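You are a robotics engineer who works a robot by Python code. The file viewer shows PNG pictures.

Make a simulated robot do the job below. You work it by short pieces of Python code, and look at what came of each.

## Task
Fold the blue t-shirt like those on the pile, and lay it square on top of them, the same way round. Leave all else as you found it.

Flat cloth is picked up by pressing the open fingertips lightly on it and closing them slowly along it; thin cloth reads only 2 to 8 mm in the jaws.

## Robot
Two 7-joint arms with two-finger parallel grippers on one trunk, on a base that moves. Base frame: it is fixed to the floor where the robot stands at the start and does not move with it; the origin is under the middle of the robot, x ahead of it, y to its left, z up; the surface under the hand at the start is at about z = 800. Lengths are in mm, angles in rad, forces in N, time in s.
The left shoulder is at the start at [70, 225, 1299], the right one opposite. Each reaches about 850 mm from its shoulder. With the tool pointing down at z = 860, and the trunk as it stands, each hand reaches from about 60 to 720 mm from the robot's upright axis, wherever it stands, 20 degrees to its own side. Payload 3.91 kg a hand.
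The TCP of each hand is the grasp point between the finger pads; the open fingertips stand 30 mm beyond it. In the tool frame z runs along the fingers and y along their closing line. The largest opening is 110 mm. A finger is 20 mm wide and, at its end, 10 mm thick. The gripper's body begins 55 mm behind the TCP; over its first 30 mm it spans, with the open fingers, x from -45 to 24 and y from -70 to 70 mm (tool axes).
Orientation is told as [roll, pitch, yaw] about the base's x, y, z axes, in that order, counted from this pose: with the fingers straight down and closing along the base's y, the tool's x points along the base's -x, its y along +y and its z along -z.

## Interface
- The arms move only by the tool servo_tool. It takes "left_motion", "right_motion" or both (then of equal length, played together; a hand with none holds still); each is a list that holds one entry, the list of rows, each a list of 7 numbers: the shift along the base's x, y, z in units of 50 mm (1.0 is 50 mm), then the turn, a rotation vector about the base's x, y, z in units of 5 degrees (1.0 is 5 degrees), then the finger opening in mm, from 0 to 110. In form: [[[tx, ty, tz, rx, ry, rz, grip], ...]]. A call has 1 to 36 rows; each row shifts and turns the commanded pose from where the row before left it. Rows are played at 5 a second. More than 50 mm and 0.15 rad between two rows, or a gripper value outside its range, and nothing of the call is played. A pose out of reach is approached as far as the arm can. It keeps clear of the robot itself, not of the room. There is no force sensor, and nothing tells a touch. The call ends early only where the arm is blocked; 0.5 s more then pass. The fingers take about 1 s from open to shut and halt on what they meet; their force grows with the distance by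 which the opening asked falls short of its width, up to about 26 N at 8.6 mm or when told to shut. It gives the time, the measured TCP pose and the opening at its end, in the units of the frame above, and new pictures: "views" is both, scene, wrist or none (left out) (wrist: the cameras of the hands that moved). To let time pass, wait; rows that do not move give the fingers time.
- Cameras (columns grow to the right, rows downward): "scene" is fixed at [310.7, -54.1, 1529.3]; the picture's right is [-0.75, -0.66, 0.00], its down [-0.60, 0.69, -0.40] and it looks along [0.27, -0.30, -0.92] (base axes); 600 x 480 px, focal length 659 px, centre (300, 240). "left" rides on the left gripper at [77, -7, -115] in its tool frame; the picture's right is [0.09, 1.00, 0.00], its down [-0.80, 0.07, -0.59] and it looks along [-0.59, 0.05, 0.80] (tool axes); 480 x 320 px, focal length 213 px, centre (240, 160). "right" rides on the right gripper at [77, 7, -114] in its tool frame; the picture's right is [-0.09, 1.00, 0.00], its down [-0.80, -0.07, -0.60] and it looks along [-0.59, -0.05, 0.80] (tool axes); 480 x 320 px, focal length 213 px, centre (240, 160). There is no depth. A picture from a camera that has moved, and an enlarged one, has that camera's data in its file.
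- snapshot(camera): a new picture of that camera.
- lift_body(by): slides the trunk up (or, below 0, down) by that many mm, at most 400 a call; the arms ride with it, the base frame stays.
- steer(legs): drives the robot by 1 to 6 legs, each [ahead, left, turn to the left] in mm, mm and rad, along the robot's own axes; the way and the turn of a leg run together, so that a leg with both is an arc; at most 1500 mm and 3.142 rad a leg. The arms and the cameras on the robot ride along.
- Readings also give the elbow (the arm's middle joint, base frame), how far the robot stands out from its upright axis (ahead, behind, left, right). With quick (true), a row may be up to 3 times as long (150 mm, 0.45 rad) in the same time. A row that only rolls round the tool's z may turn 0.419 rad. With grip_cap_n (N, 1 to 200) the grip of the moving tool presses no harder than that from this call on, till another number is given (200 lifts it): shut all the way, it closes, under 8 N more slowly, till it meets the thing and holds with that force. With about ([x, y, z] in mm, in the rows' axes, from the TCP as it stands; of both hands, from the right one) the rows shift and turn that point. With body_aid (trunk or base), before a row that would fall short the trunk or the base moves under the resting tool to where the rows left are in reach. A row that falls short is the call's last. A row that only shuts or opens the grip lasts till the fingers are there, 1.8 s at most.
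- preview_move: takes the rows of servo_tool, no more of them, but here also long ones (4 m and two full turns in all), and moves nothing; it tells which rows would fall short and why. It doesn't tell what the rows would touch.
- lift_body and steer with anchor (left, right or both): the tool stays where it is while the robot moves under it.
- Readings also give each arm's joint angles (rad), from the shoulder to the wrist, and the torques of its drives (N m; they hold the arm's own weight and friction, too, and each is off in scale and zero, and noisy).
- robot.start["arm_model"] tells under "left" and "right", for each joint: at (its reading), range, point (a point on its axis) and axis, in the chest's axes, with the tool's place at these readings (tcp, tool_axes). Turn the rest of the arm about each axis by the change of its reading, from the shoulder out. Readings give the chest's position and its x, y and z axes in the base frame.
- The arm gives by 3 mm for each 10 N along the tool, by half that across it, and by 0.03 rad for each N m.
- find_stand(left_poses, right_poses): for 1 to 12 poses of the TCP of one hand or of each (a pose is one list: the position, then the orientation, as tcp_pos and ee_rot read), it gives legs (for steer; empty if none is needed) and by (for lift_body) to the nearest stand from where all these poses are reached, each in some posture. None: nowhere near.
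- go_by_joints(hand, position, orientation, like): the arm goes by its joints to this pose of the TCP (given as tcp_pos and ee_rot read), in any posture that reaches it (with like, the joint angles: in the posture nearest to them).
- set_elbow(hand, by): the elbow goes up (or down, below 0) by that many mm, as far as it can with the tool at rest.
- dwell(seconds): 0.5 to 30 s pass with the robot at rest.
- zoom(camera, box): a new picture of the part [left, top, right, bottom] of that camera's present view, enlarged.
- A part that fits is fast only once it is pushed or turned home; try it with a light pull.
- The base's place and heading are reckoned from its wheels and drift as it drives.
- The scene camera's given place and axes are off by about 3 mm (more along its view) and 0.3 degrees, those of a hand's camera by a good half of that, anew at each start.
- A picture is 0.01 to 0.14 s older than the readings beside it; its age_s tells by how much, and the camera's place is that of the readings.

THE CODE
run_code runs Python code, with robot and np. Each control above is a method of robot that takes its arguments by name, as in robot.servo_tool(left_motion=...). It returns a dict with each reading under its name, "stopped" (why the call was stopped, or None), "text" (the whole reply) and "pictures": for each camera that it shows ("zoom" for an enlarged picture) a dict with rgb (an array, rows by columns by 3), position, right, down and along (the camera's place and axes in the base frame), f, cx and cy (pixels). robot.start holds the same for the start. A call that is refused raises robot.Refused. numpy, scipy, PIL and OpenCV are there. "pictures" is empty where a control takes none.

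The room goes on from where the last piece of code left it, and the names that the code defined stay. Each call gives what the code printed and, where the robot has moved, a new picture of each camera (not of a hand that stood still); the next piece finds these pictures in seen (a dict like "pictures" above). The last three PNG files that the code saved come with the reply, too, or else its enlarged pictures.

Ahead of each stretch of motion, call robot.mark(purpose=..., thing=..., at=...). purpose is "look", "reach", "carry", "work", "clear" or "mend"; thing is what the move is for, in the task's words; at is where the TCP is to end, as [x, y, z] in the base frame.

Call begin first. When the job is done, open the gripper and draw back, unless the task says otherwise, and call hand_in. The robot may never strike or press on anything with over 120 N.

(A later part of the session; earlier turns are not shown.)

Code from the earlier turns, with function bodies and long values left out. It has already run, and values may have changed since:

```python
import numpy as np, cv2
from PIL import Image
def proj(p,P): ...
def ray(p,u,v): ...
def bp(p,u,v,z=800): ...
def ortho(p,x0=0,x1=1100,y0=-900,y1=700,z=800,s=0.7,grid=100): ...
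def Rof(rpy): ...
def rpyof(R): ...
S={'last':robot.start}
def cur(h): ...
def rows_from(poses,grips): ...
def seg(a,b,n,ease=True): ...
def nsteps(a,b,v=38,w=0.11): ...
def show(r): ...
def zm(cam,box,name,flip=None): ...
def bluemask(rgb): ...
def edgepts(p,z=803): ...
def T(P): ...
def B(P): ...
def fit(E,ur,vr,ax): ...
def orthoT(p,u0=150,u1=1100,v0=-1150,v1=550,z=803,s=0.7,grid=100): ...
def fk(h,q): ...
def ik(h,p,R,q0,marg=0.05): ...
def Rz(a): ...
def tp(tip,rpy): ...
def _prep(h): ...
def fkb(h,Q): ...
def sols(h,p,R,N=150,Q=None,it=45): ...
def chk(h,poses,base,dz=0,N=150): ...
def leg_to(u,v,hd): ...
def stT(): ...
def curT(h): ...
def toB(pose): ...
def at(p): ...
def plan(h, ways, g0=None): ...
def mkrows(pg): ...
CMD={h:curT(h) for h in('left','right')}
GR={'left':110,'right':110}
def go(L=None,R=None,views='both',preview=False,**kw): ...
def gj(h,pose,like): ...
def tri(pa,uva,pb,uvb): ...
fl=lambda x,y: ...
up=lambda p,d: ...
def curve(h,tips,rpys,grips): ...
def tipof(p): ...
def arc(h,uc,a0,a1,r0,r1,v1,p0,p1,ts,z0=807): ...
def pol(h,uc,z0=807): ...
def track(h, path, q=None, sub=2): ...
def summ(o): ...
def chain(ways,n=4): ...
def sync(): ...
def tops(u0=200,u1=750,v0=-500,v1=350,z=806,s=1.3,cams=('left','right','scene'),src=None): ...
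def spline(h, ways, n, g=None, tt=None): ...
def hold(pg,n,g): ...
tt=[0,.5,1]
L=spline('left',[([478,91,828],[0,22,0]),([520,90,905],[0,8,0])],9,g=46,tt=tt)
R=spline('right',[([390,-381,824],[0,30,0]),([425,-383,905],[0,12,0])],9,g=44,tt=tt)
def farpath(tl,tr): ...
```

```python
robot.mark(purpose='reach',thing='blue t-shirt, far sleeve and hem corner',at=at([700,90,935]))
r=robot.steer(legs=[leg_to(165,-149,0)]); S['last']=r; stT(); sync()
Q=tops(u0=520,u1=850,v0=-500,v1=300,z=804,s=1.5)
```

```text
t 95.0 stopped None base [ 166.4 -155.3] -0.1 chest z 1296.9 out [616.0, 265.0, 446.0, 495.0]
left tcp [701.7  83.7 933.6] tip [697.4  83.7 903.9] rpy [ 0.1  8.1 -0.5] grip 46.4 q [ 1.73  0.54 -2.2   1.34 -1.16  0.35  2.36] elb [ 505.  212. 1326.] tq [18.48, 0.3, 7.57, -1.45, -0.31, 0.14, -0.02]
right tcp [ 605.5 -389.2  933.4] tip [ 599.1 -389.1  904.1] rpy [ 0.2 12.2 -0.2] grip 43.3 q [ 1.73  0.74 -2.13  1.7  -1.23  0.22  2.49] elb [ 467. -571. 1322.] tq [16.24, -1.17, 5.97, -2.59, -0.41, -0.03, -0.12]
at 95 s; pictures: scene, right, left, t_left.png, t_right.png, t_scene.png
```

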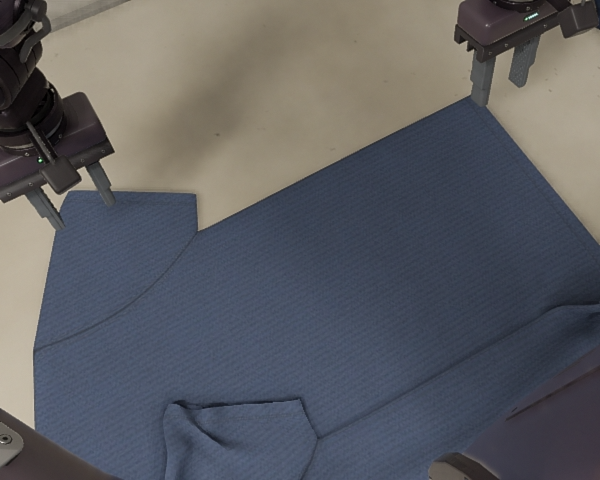

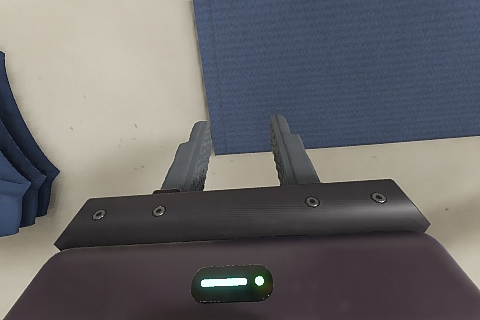

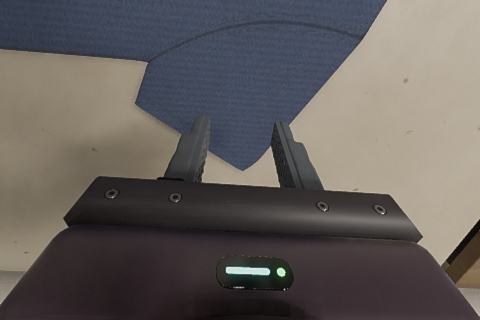

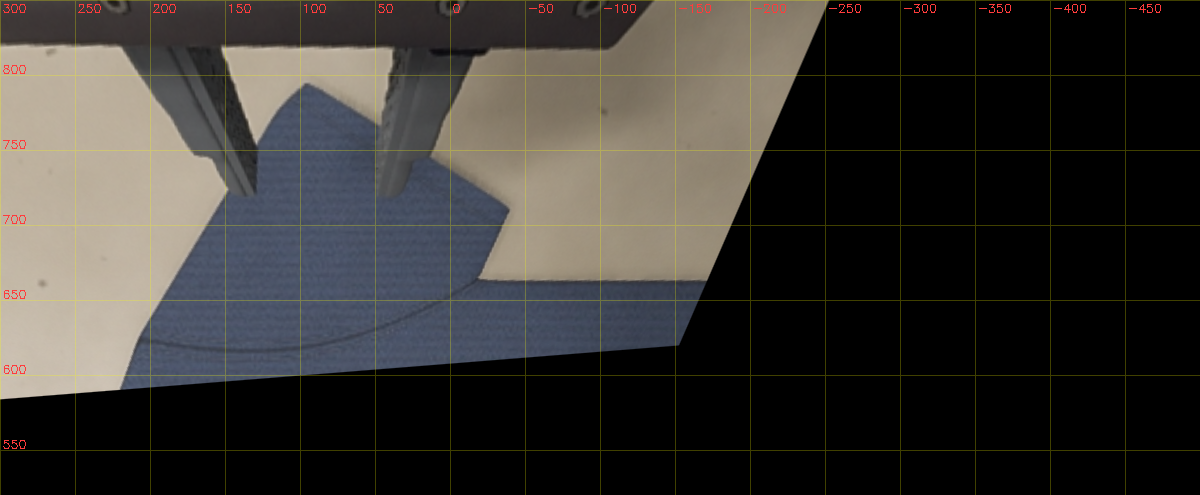

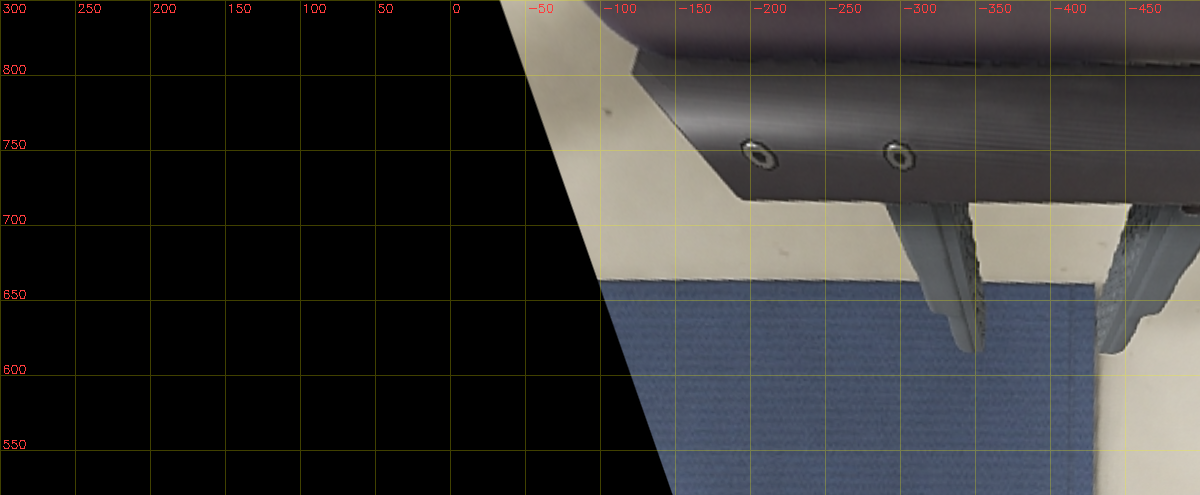

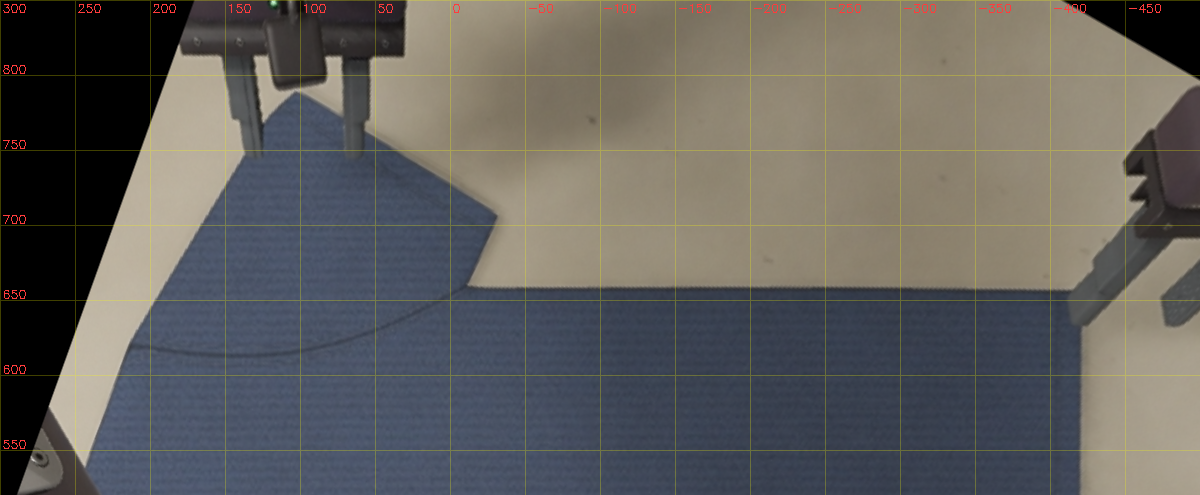

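```python
def cat(a,h,ways):
    # append plan() segments to a path
    old=(CMD[h],GR[h]); CMD[h]=a[0][-1]; GR[h]=a[1][-1]; b=plan(h,ways); CMD[h],GR[h]=old
    return a[0]+b[0][1:], list(a[1])+list(b[1])
GR['left']=46;GR['right']=43
gL=tp([749,82,802.3],[0,11,0]); gR=tp([638,-398,803.6],[0,20,0])
L=plan('left',[(up(gL,[0,0,14]),5,46),(gL,3,46)]); R=plan('right',[(up(gR,[0,0,14]),5,38),(gR,3,38)])
if go(L=L,R=R,preview=True):
    robot.mark(purpose='reach',thing='blue t-shirt, far sleeve and hem corner',at=at(gL[0]))
    r=go(L=L,R=R,views='none')
    if r['stopped'] is None and all(0.3<(curT(h)[0]-CMD[h][0])[2]<6 for h in CMD):
        robot.mark(purpose='work',thing='blue t-shirt, pinch far sleeve and hem corner',at=at(gL[0]))
        r=go(L=plan('left',[(up(gL,[0,-3,0]),9,0,False),(up(gL,[0,-3,0]),2,0)]),R=plan('right',[(up(gR,[0,6,0]),9,0,False),(up(gR,[0,6,0]),2,0)]),views='none')
    zm('left',[150,50,330,170],'z1.png'); zm('right',[150,50,330,170],'z2.png')
```

```text
every row is in reach
t 97.2 stopped None base [ 166.4 -155.3] -0.1 chest z 1296.2 out [680.0, 265.0, 319.0, 417.0]
left tcp [756.2  82.1 833.1] tip [750.5  82.1 803.6] rpy [-0.  10.9 -0.1] grip 46.4 q [ 1.35  0.11 -2.35  0.46 -1.12  0.66  2.09] elb [ 530.   91. 1221.] tq [17.27, -0.21, 2.35, -3.39, 0.16, 0.26, -0.07]
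right tcp [ 646.7 -397.5  834.6] tip [ 636.5 -397.5  806.4] rpy [ 0.1 19.7  0.2] grip 38.2 q [ 1.46  0.44 -2.21  1.1  -1.18  0.42  2.25] elb [ 511. -489. 1251.] tq [16.49, -0.94, 3.07, -4.05, -0.42, -0.04, -0.22]
left dev [1.5 0.1 1.4] [-0.  -0.1 -0.1]
right dev [-1.6  0.5  2.8] [ 0.1 -0.3  0.2]
t 102.3 stopped None base [ 166.5 -155.4] -0.1 chest z 1296.1 out [679.0, 265.0, 321.0, 413.0]
left tcp [755.1  78.3 833.3] tip [749.4  78.3 803.8] rpy [-0.  10.8 -0.1] grip 4.1 q [ 1.36  0.12 -2.32  0.48 -1.13  0.64  2.09] elb [ 529.   93. 1220.] tq [18.25, 0.88, 2.56, -3.18, -0.2, 0.2, -0.04]
right tcp [ 647.1 -393.5  833.7] tip [ 636.8 -393.6  805.5] rpy [-0.3 20.  -0.2] grip 4.1 q [ 1.46  0.42 -2.2   1.09 -1.18  0.42  2.26] elb [ 514. -487. 1254.] tq [16.44, -0.96, 3.54, -3.36, -0.07, 0.04, -0.18]
left dev [ 0.3 -0.7  1.6] [-0.  -0.2 -0.1]
right dev [-1.2 -1.5  1.9] [-0.3 -0.  -0.1]
at 102 s; pictures: scene, right, left, z1.png, z2.png
```

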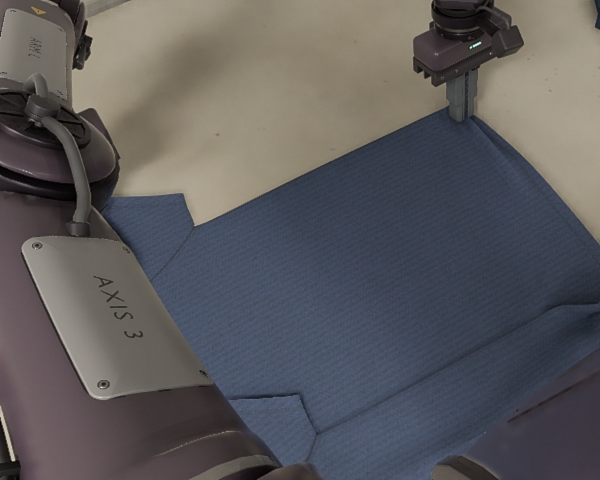

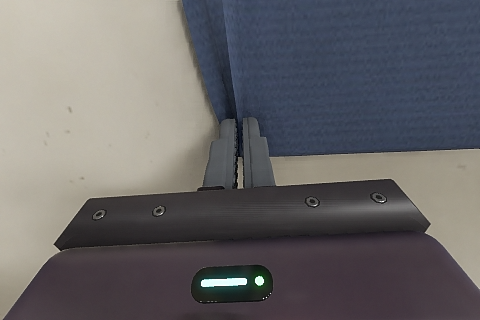

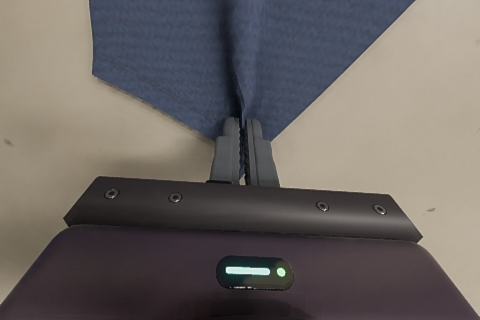

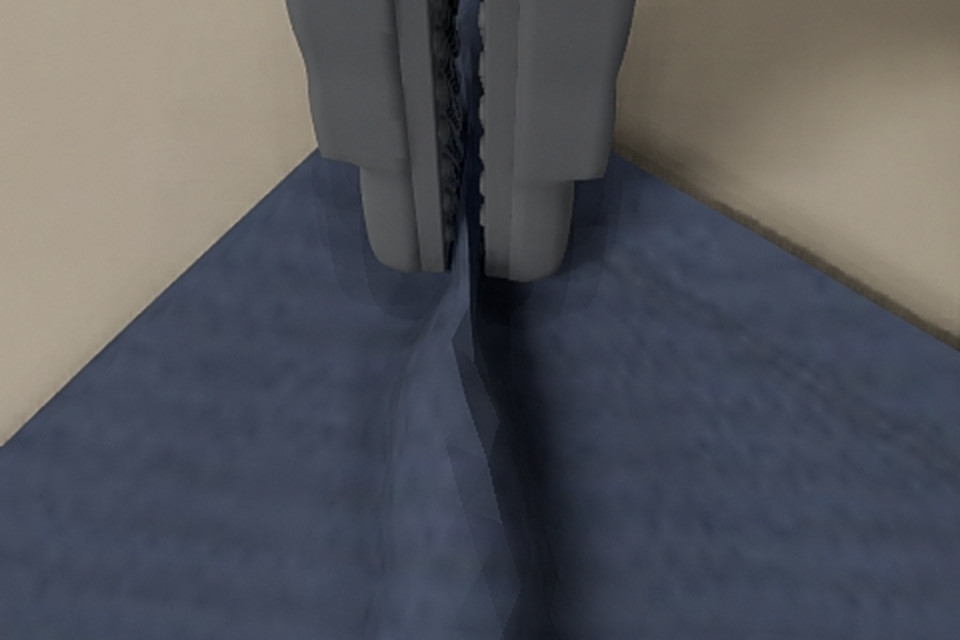

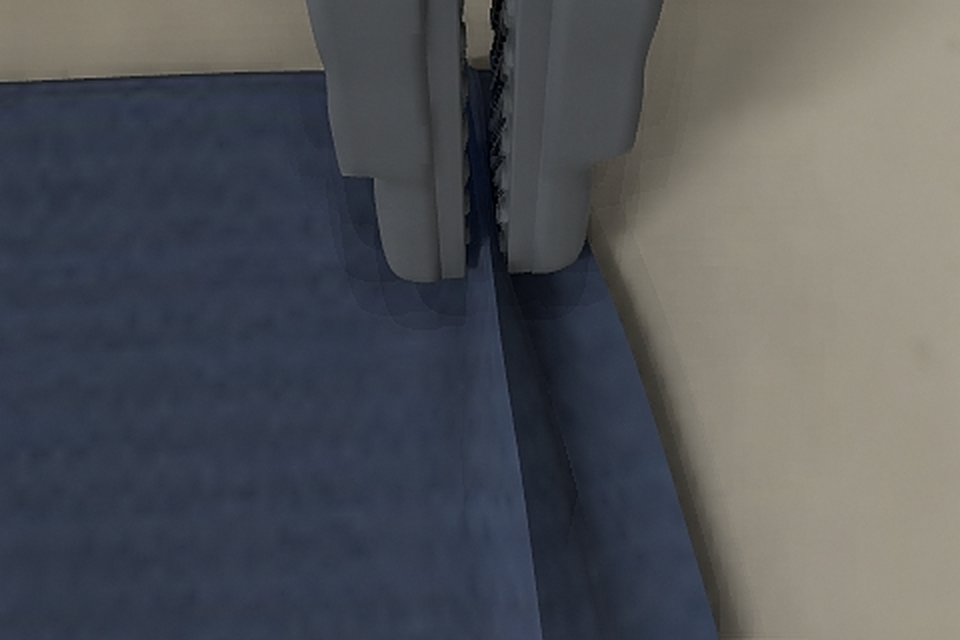

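```python
tt=[0,.25,.42,.6,.8,1]
L=spline('left',[([672,82,885],[0,10,0]),([612,85,933],[0,8,0]),([542,87,950],[0,0,0]),([482,87,905],[0,-13,0]),([428,85,850],[0,-30,0])],24,tt=tt)
R=spline('right',[([598,-393,843],[0,14,0]),([570,-395,865],[0,5,0]),([539,-396,868],[0,-9,0]),([516,-397,848],[0,-24,0]),([499,-398,829],[0,-38,0])],24,tt=tt)
if go(L=L,R=R,preview=True):
    robot.mark(purpose='work',thing='blue t-shirt, fold the far side over',at=at(L[0][-1][0]))
    r=go(L=L,R=R,views='both'); Q=r['pictures']
    for c in Q: Image.fromarray(orthoT(Q[c],250,650,-500,350,806,1.3,50)).save(f't_{c}.png')
```

```text
every row is in reach
t 108.2 stopped None base [ 166.5 -155.4] -0.1 chest z 1295.1 out [340.0, 265.0, 589.0, 582.0]
left tcp [410.6  85.4 877.2] tip [425.6  85.4 851.2] rpy [ -0.1 -30.1  -0. ] grip 4.0 q [ 0.83  1.39 -2.33  2.44  0.76 -0.9   1.07] elb [ 281.  365. 1239.] tq [1.99, 5.91, 2.55, 6.11, 0.71, 0.29, -0.01]
right tcp [ 481.5 -398.3  853.6] tip [ 499.9 -398.3  829.9] rpy [  0.2 -37.9  -0.1] grip 4.0 q [ 0.96  1.27 -2.31  2.25  0.68 -0.87  1.24] elb [ 311. -658. 1227.] tq [5.32, 4.43, 1.97, 2.89, 0.86, -0.04, -0.14]
left dev [-2.4  0.4  1.2] [-0.1 -0.1 -0.1]
right dev [ 1.  -0.3  1. ] [ 0.1  0.1 -0. ]
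at 108 s; pictures: scene, right, left, t_scene.png, t_right.png, t_left.png
```

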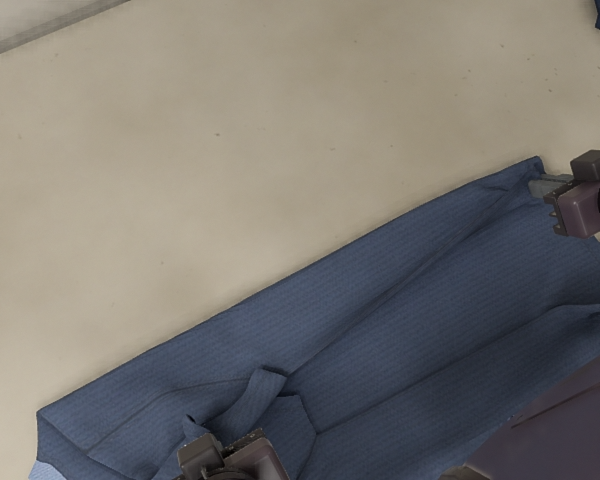

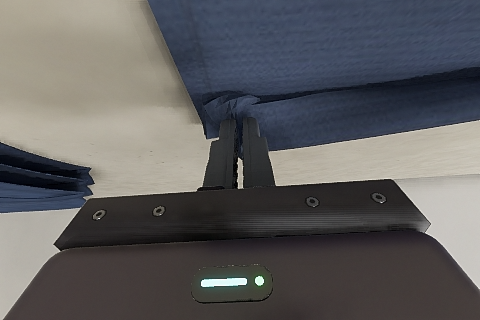

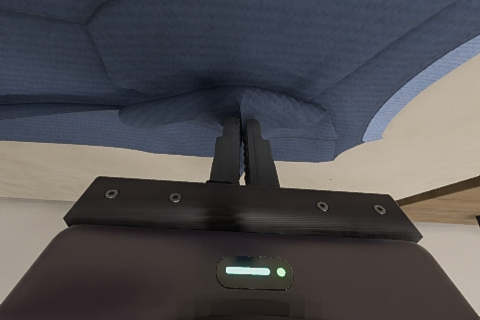

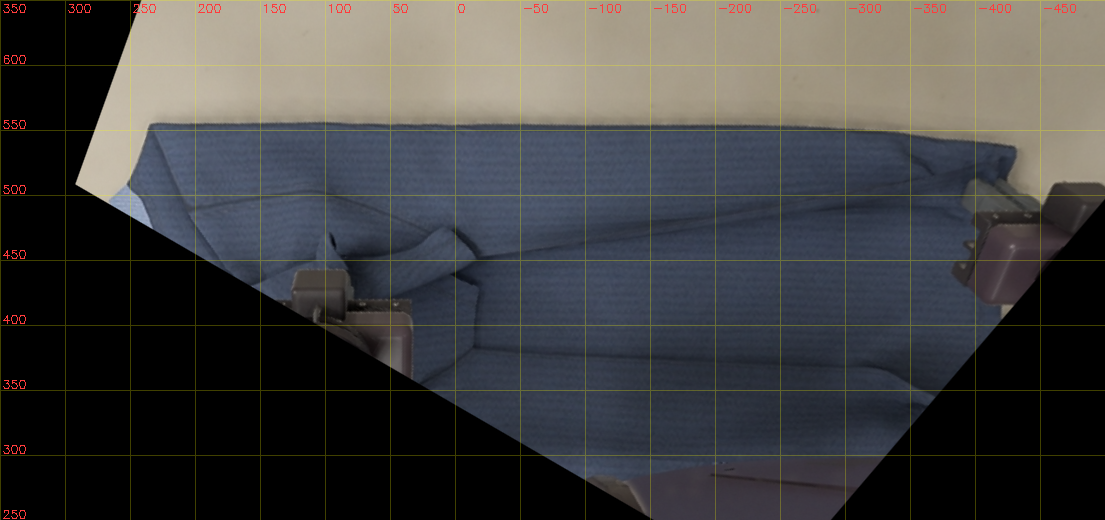

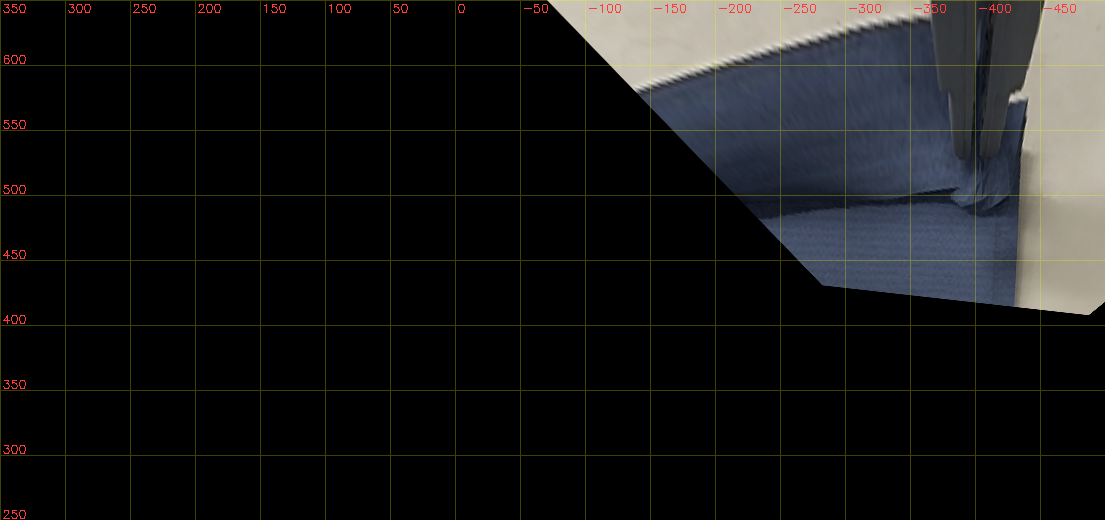

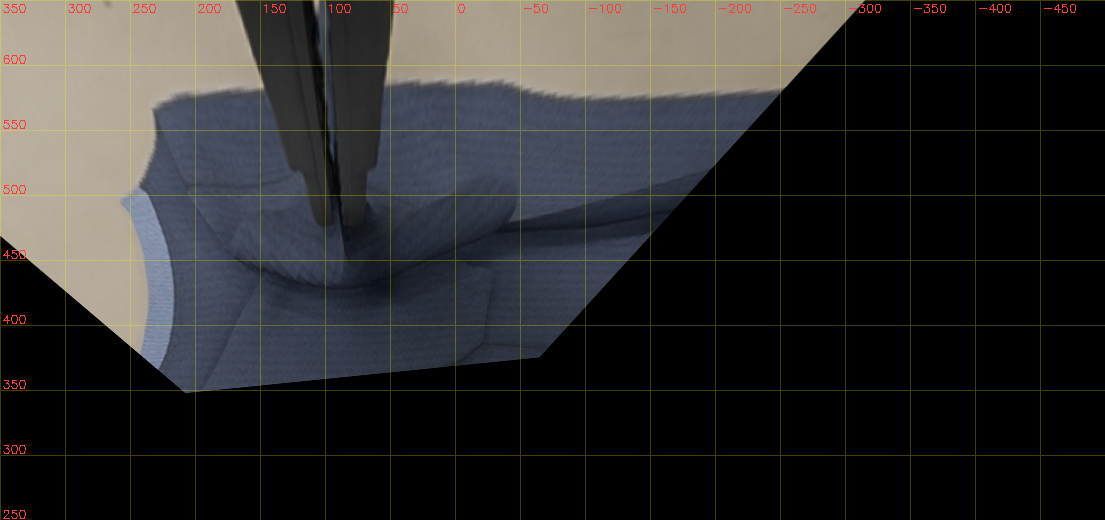

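```python
zm('scene',[440,130,590,250],'z1.png'); zm('right',[165,60,315,160],'z2.png'); zm('scene',[20,340,320,480],'z3.png')
```

```text
at 108 s; pictures: z1.png, z2.png, z3.png
```

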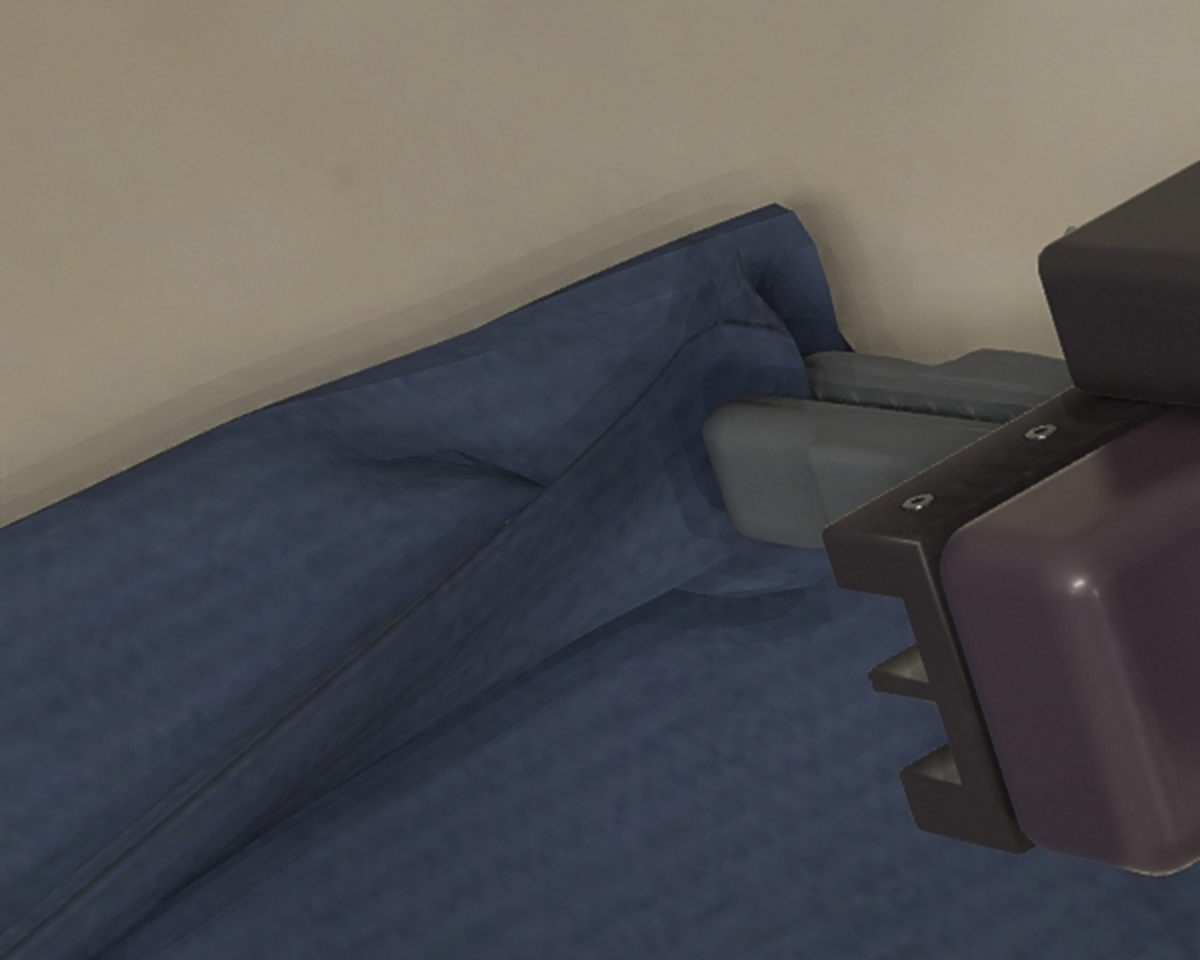

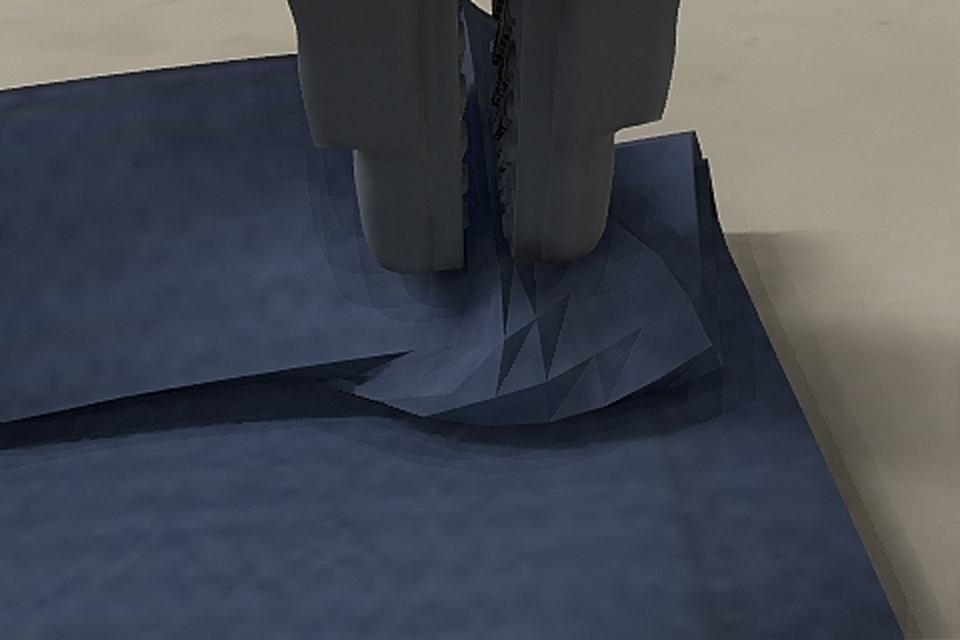

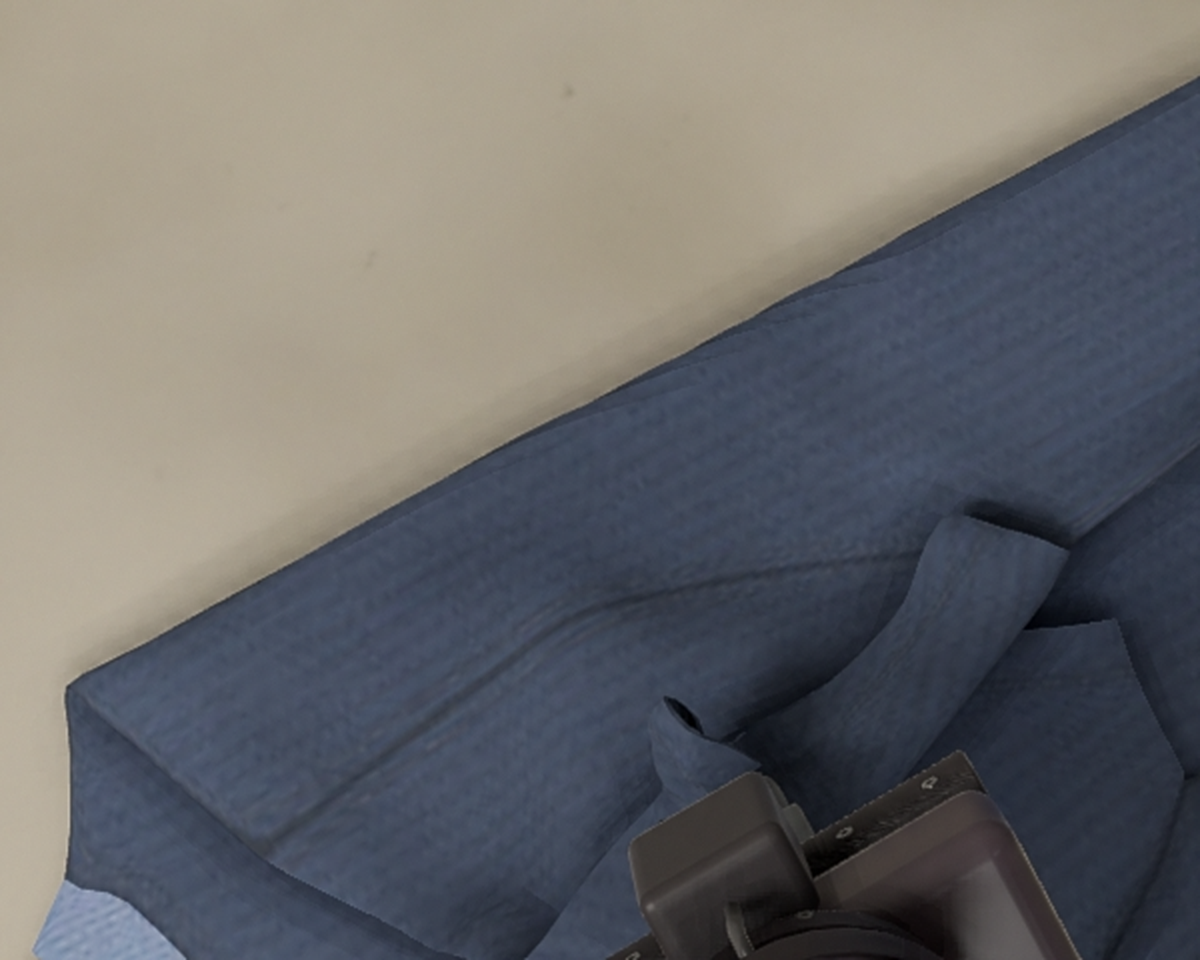

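```python
L=spline('left',[([413,84,833],[0,-42,0])],5); R=spline('right',[([522,-398,823],[0,-45,0])],5)
if go(L=L,R=R,preview=True):
    robot.mark(purpose='work',thing='blue t-shirt, lay the far flap down',at=at(L[0][-1][0]))
    r=go(L=L,R=R,views='both'); Q=r['pictures']
    Image.fromarray(orthoT(Q['scene'],250,650,-500,350,812,1.3,50)).save('t_scene.png'); zm('scene',[440,130,590,250],'z1.png')
```

```text
every row is in reach
t 109.8 stopped None base [ 166.5 -155.4] -0.1 chest z 1294.9 out [362.0, 265.0, 566.0, 573.0]
left tcp [392.  84. 856.] tip [412.1  84.1 833.7] rpy [  0.3 -42.   -0.1] grip 4.0 q [ 0.45  1.14 -2.25  2.26  1.41 -0.68  0.69] elb [ 289.  339. 1166.] tq [1.57, 7.16, 0.99, 6.54, 0.63, 0.47, -0.02]
right tcp [ 500.6 -399.2  843.9] tip [ 521.8 -399.1  822.7] rpy [ -0.1 -44.9   0.3] grip 4.0 q [ 0.75  1.2  -2.16  2.15  0.9  -0.8   1.07] elb [ 312. -650. 1197.] tq [4.67, 4.86, 1.65, 2.31, 1.15, 0.11, -0.2]
left dev [-0.9  0.   0.7] [0.2 0.  0.1]
right dev [-0.2 -1.2 -0.3] [-0.   0.1  0.2]
at 110 s; pictures: scene, right, left, t_scene.png, z1.png
```

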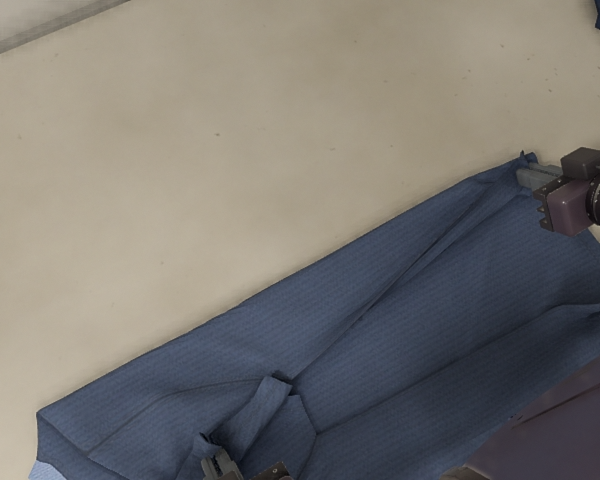

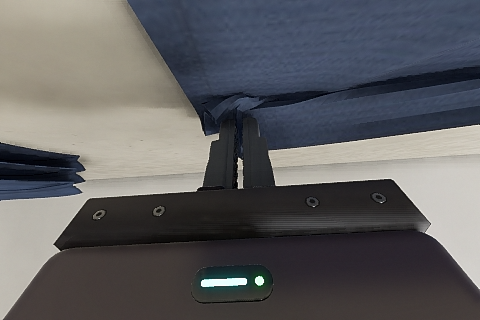

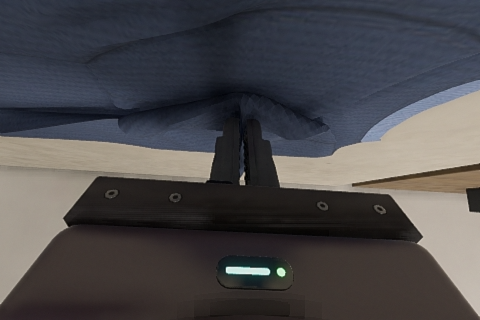

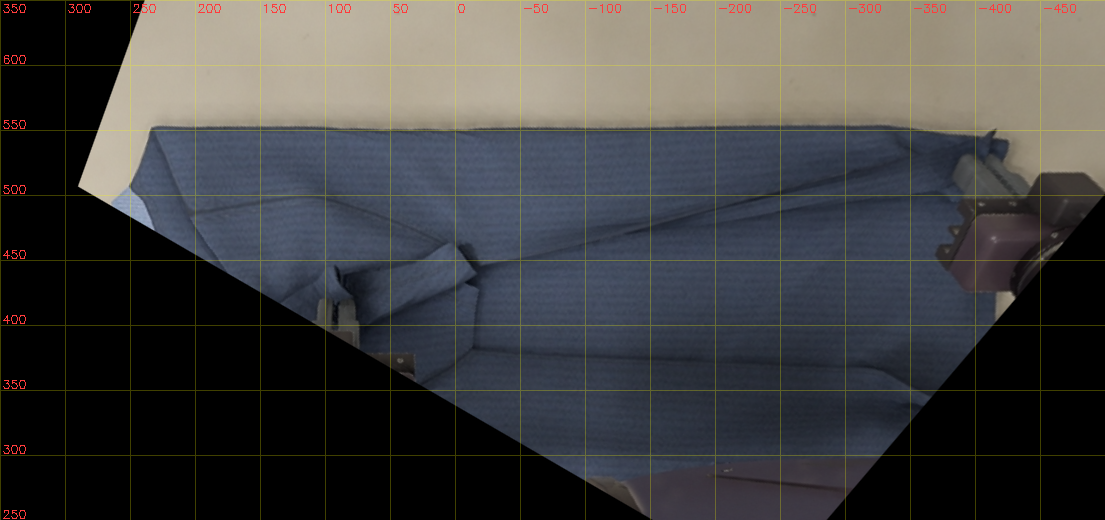

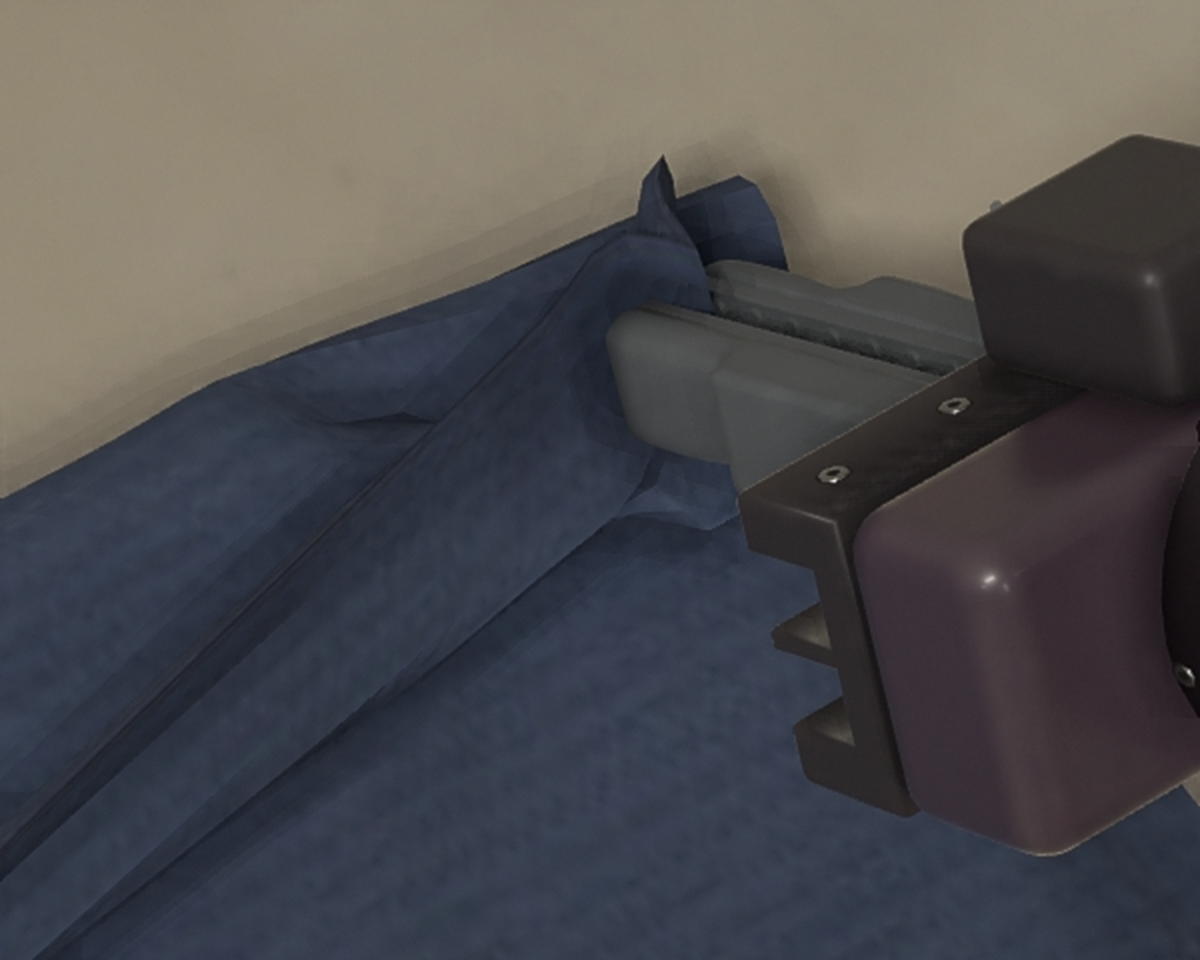

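```python
tt=[0,.3,.7,1]
L=spline('left',[([408,84,833],[0,-42,0]),([365,84,838],[0,-36,0]),([345,84,868],[0,-22,0])],12,g=[40,44,44],tt=tt)
R=spline('right',[([512,-398,823],[0,-45,0]),([460,-398,826],[0,-38,0]),([425,-395,880],[0,-15,0])],12,g=[36,40,44],tt=tt)
if go(L=L,R=R,preview=True):
    robot.mark(purpose='clear',thing='blue t-shirt, far flap',at=at(L[0][-1][0]))
    r=go(L=L,R=R,views='both'); Q=r['pictures']
    for c in Q: Image.fromarray(orthoT(Q[c],250,650,-500,350,812,1.3,50)).save(f't_{c}.png')
```

```text
left hand would fall short: row 12 (row 12: joint 3, 4 at its end (1 is at the shoulder); short by 9.0 mm and 0.052 rad; the last pose is in reach with the trunk moved by 50.0 mm; with body_aid the robot looks for a place from which the rows are in reach)
at 110 s; pictures: scene
```

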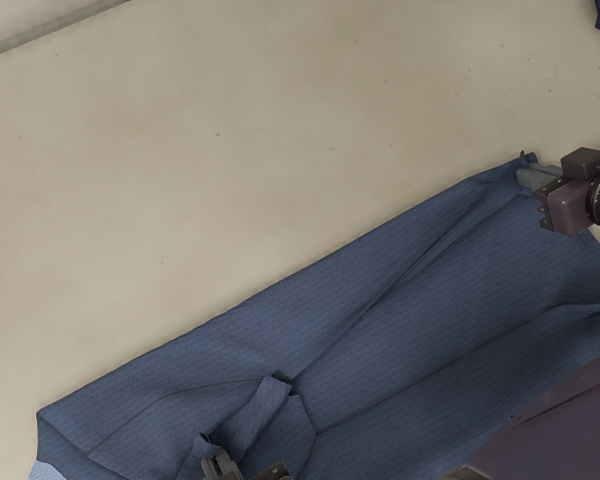

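```python
L=spline('left',[([408,84,833],[0,-42,0]),([365,84,837],[0,-38,0]),([335,84,850],[0,-33,0])],12,g=[40,44,44],tt=tt)
if go(L=L,R=R,preview=True):
    robot.mark(purpose='clear',thing='blue t-shirt, far flap',at=at(L[0][-1][0]))
    r=go(L=L,R=R,views='both'); Q=r['pictures']
    for c in Q: Image.fromarray(orthoT(Q[c],250,650,-500,350,812,1.3,50)).save(f't_{c}.png')
```

```text
every row is in reach
t 115.2 stopped None base [ 166.5 -155.4] -0.1 chest z 1296.3 out [281.0, 265.0, 574.0, 591.0]
left tcp [318.5  84.6 875. ] tip [334.8  84.5 849.9] rpy [ -0.2 -33.1   0. ] grip 44.2 q [-0.05  1.27 -1.92  2.41  1.36 -0.58  0.55] elb [ 227.  353. 1190.] tq [-1.35, 8.01, -0.62, 6.23, 0.53, 0.59, -0.08]
right tcp [ 417.5 -396.6  909.9] tip [ 425.4 -396.6  881. ] rpy [  0.2 -15.3  -0.4] grip 44.1 q [-0.25  1.4  -0.48  2.51 -0.96 -0.86  2.22] elb [ 239. -672. 1231.] tq [3.94, 6.56, 2.69, 2.43, 0.2, -0.35, -0.14]
left dev [-0.2  0.6 -0.2] [-0.1 -0.1 -0.1]
right dev [ 0.3 -1.6  0.9] [ 0.2 -0.3 -0.3]
at 115 s; pictures: scene, right, left, t_scene.png, t_right.png, t_left.png
```

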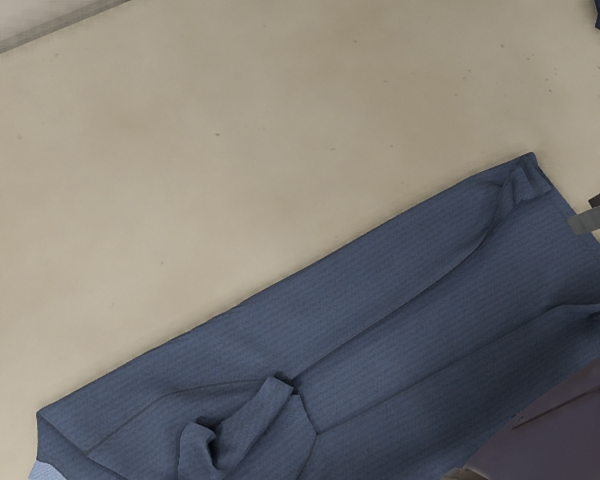

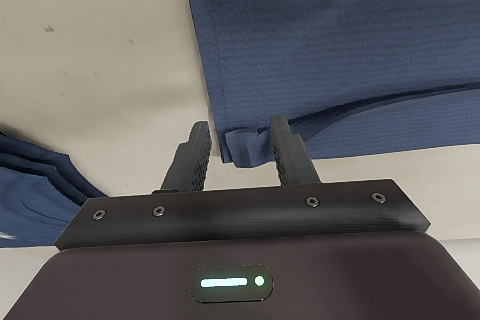

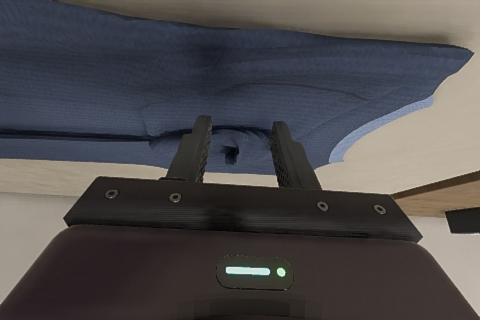

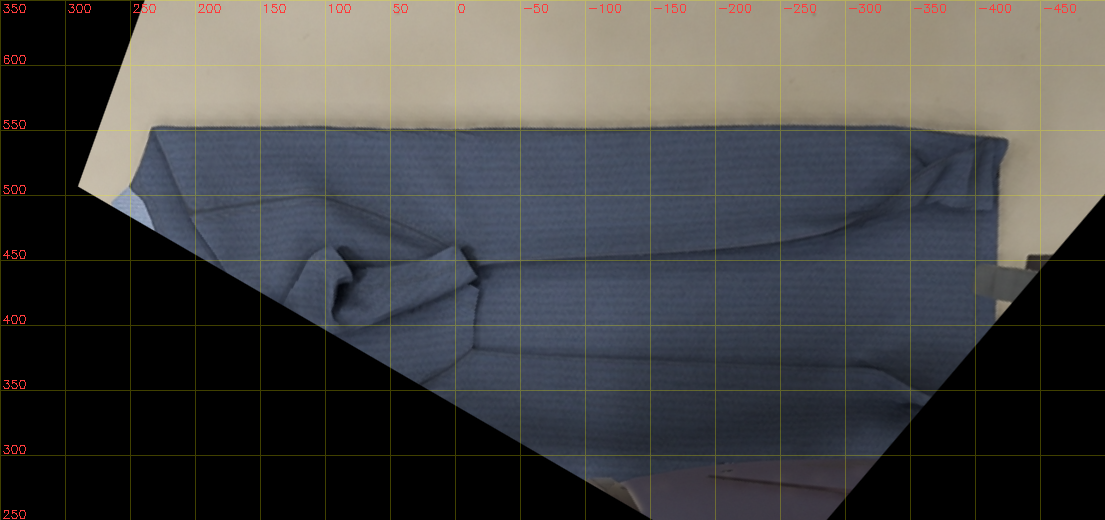

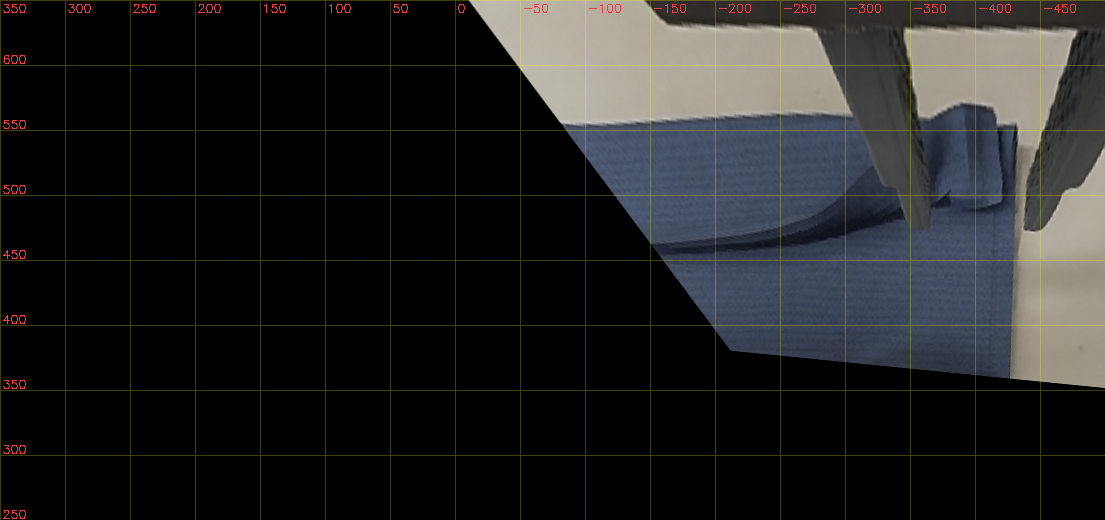

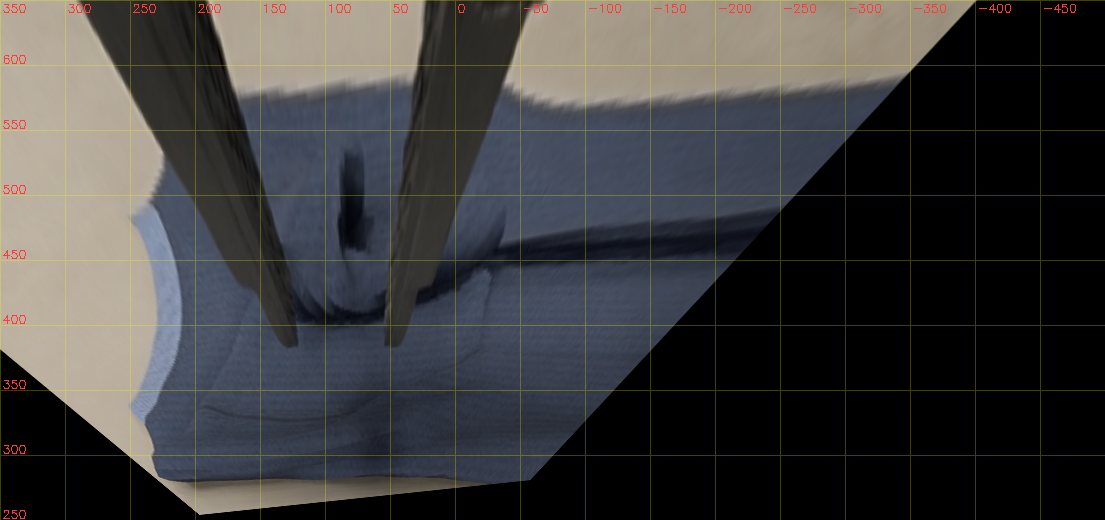

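```python
ZA=zm('left',[140,90,320,210],'z1.png'); ZB=zm('scene',[160,360,310,480],'z2.png'); ZC=zm('right',[200,90,335,180],'z3.png')
```

```text
at 115 s; pictures: z1.png, z2.png, z3.png
```

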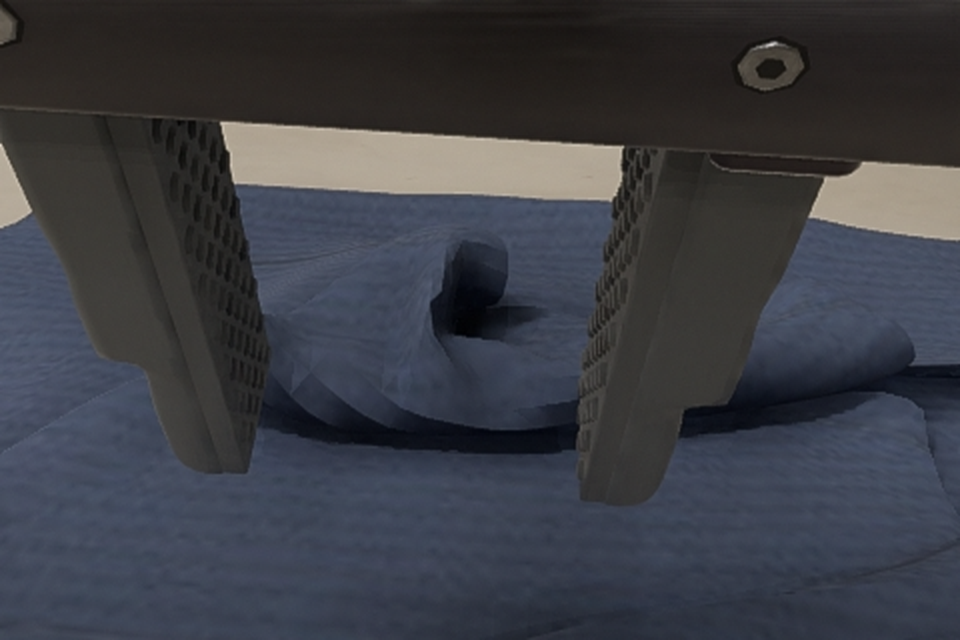

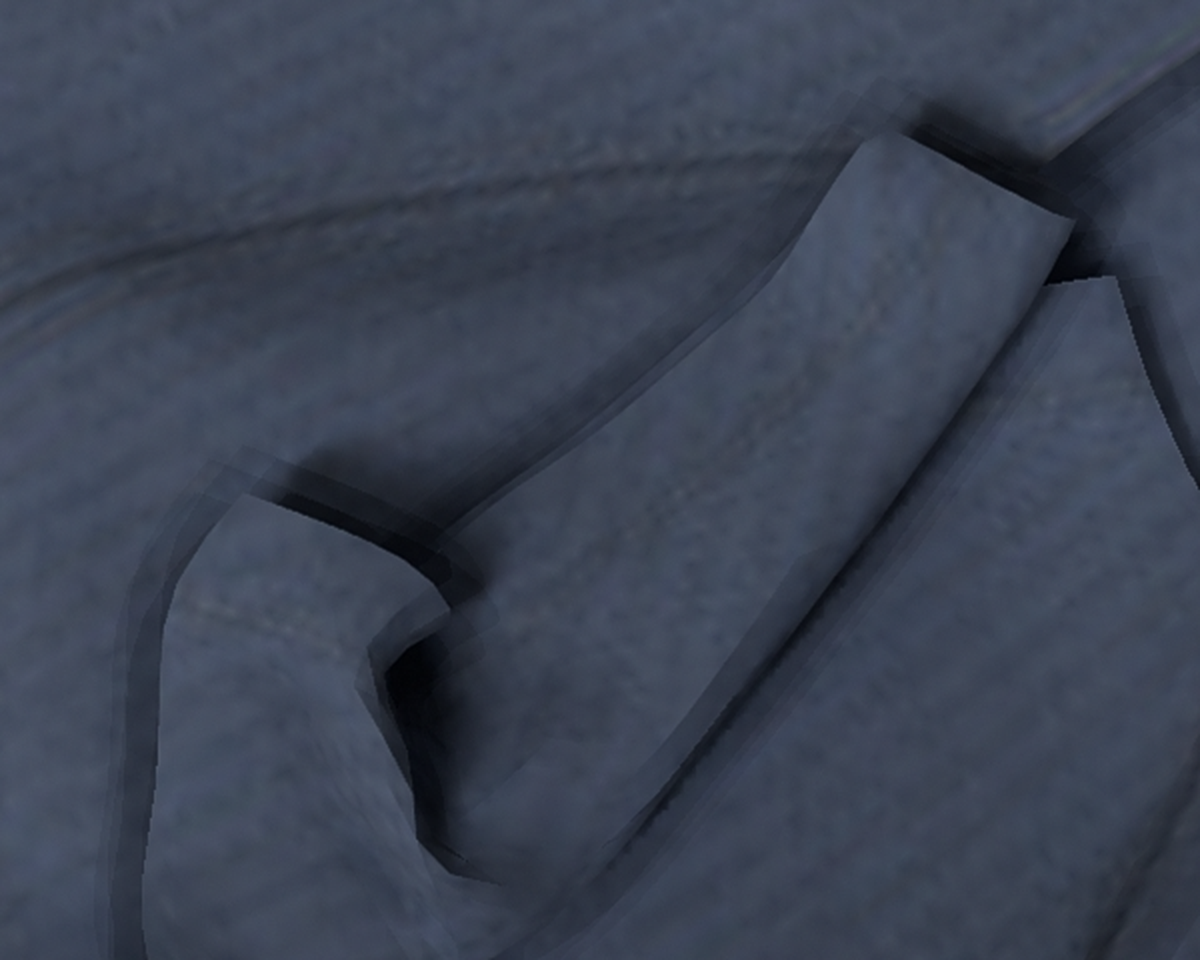

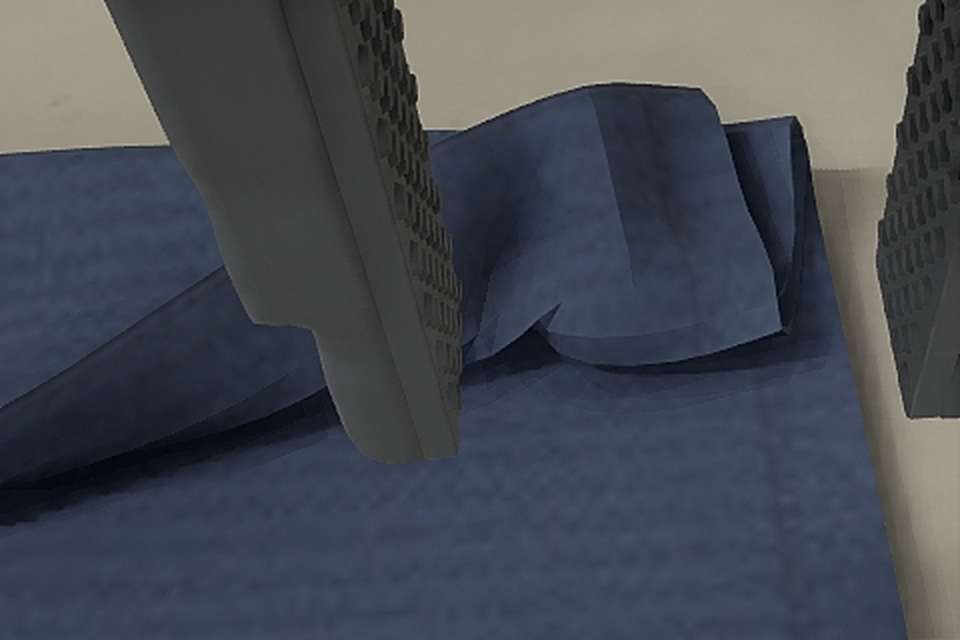

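```python
def off(p,d=(4.5,-8,0)):
    q=dict(p); q['position']=p['position']+B(np.array(d,float)); return q
h2=lambda x,y:(x/2,y/2)
print('cuff bump',tri(off(ZB),h2(450,608),ZA,fl(503,255)),tri(off(ZB),h2(358,685),ZA,fl(432,300)))
print('cuff inner corner',tri(off(ZB),h2(1075,220),ZA,fl(914,355)))
print('near sleeve corner',tri(off(ZB),h2(1115,277),ZA,fl(918,403)))
ZD=zm('scene',[450,130,570,226],'z1.png')
print([T(bp(off(ZB),*h2(*p),z)).round() for p,z in[((245,495),830),((450,608),835),((880,128),822),((560,900),818)]])
```

```text
cuff bump (array([433.3,  70.8, 843.8]), 1.6) (array([432.7,  86. , 831.8]), 1.9)
cuff inner corner (array([439.3, -24.7, 824.3]), 0.1)
near sleeve corner (array([431.8, -25.7, 815.5]), 0.6)
[array([461.,  86., 830.]), array([435.,  70., 835.]), array([463.,  -8., 822.]), array([399.,  75., 818.])]
at 115 s; pictures: z1.png
```

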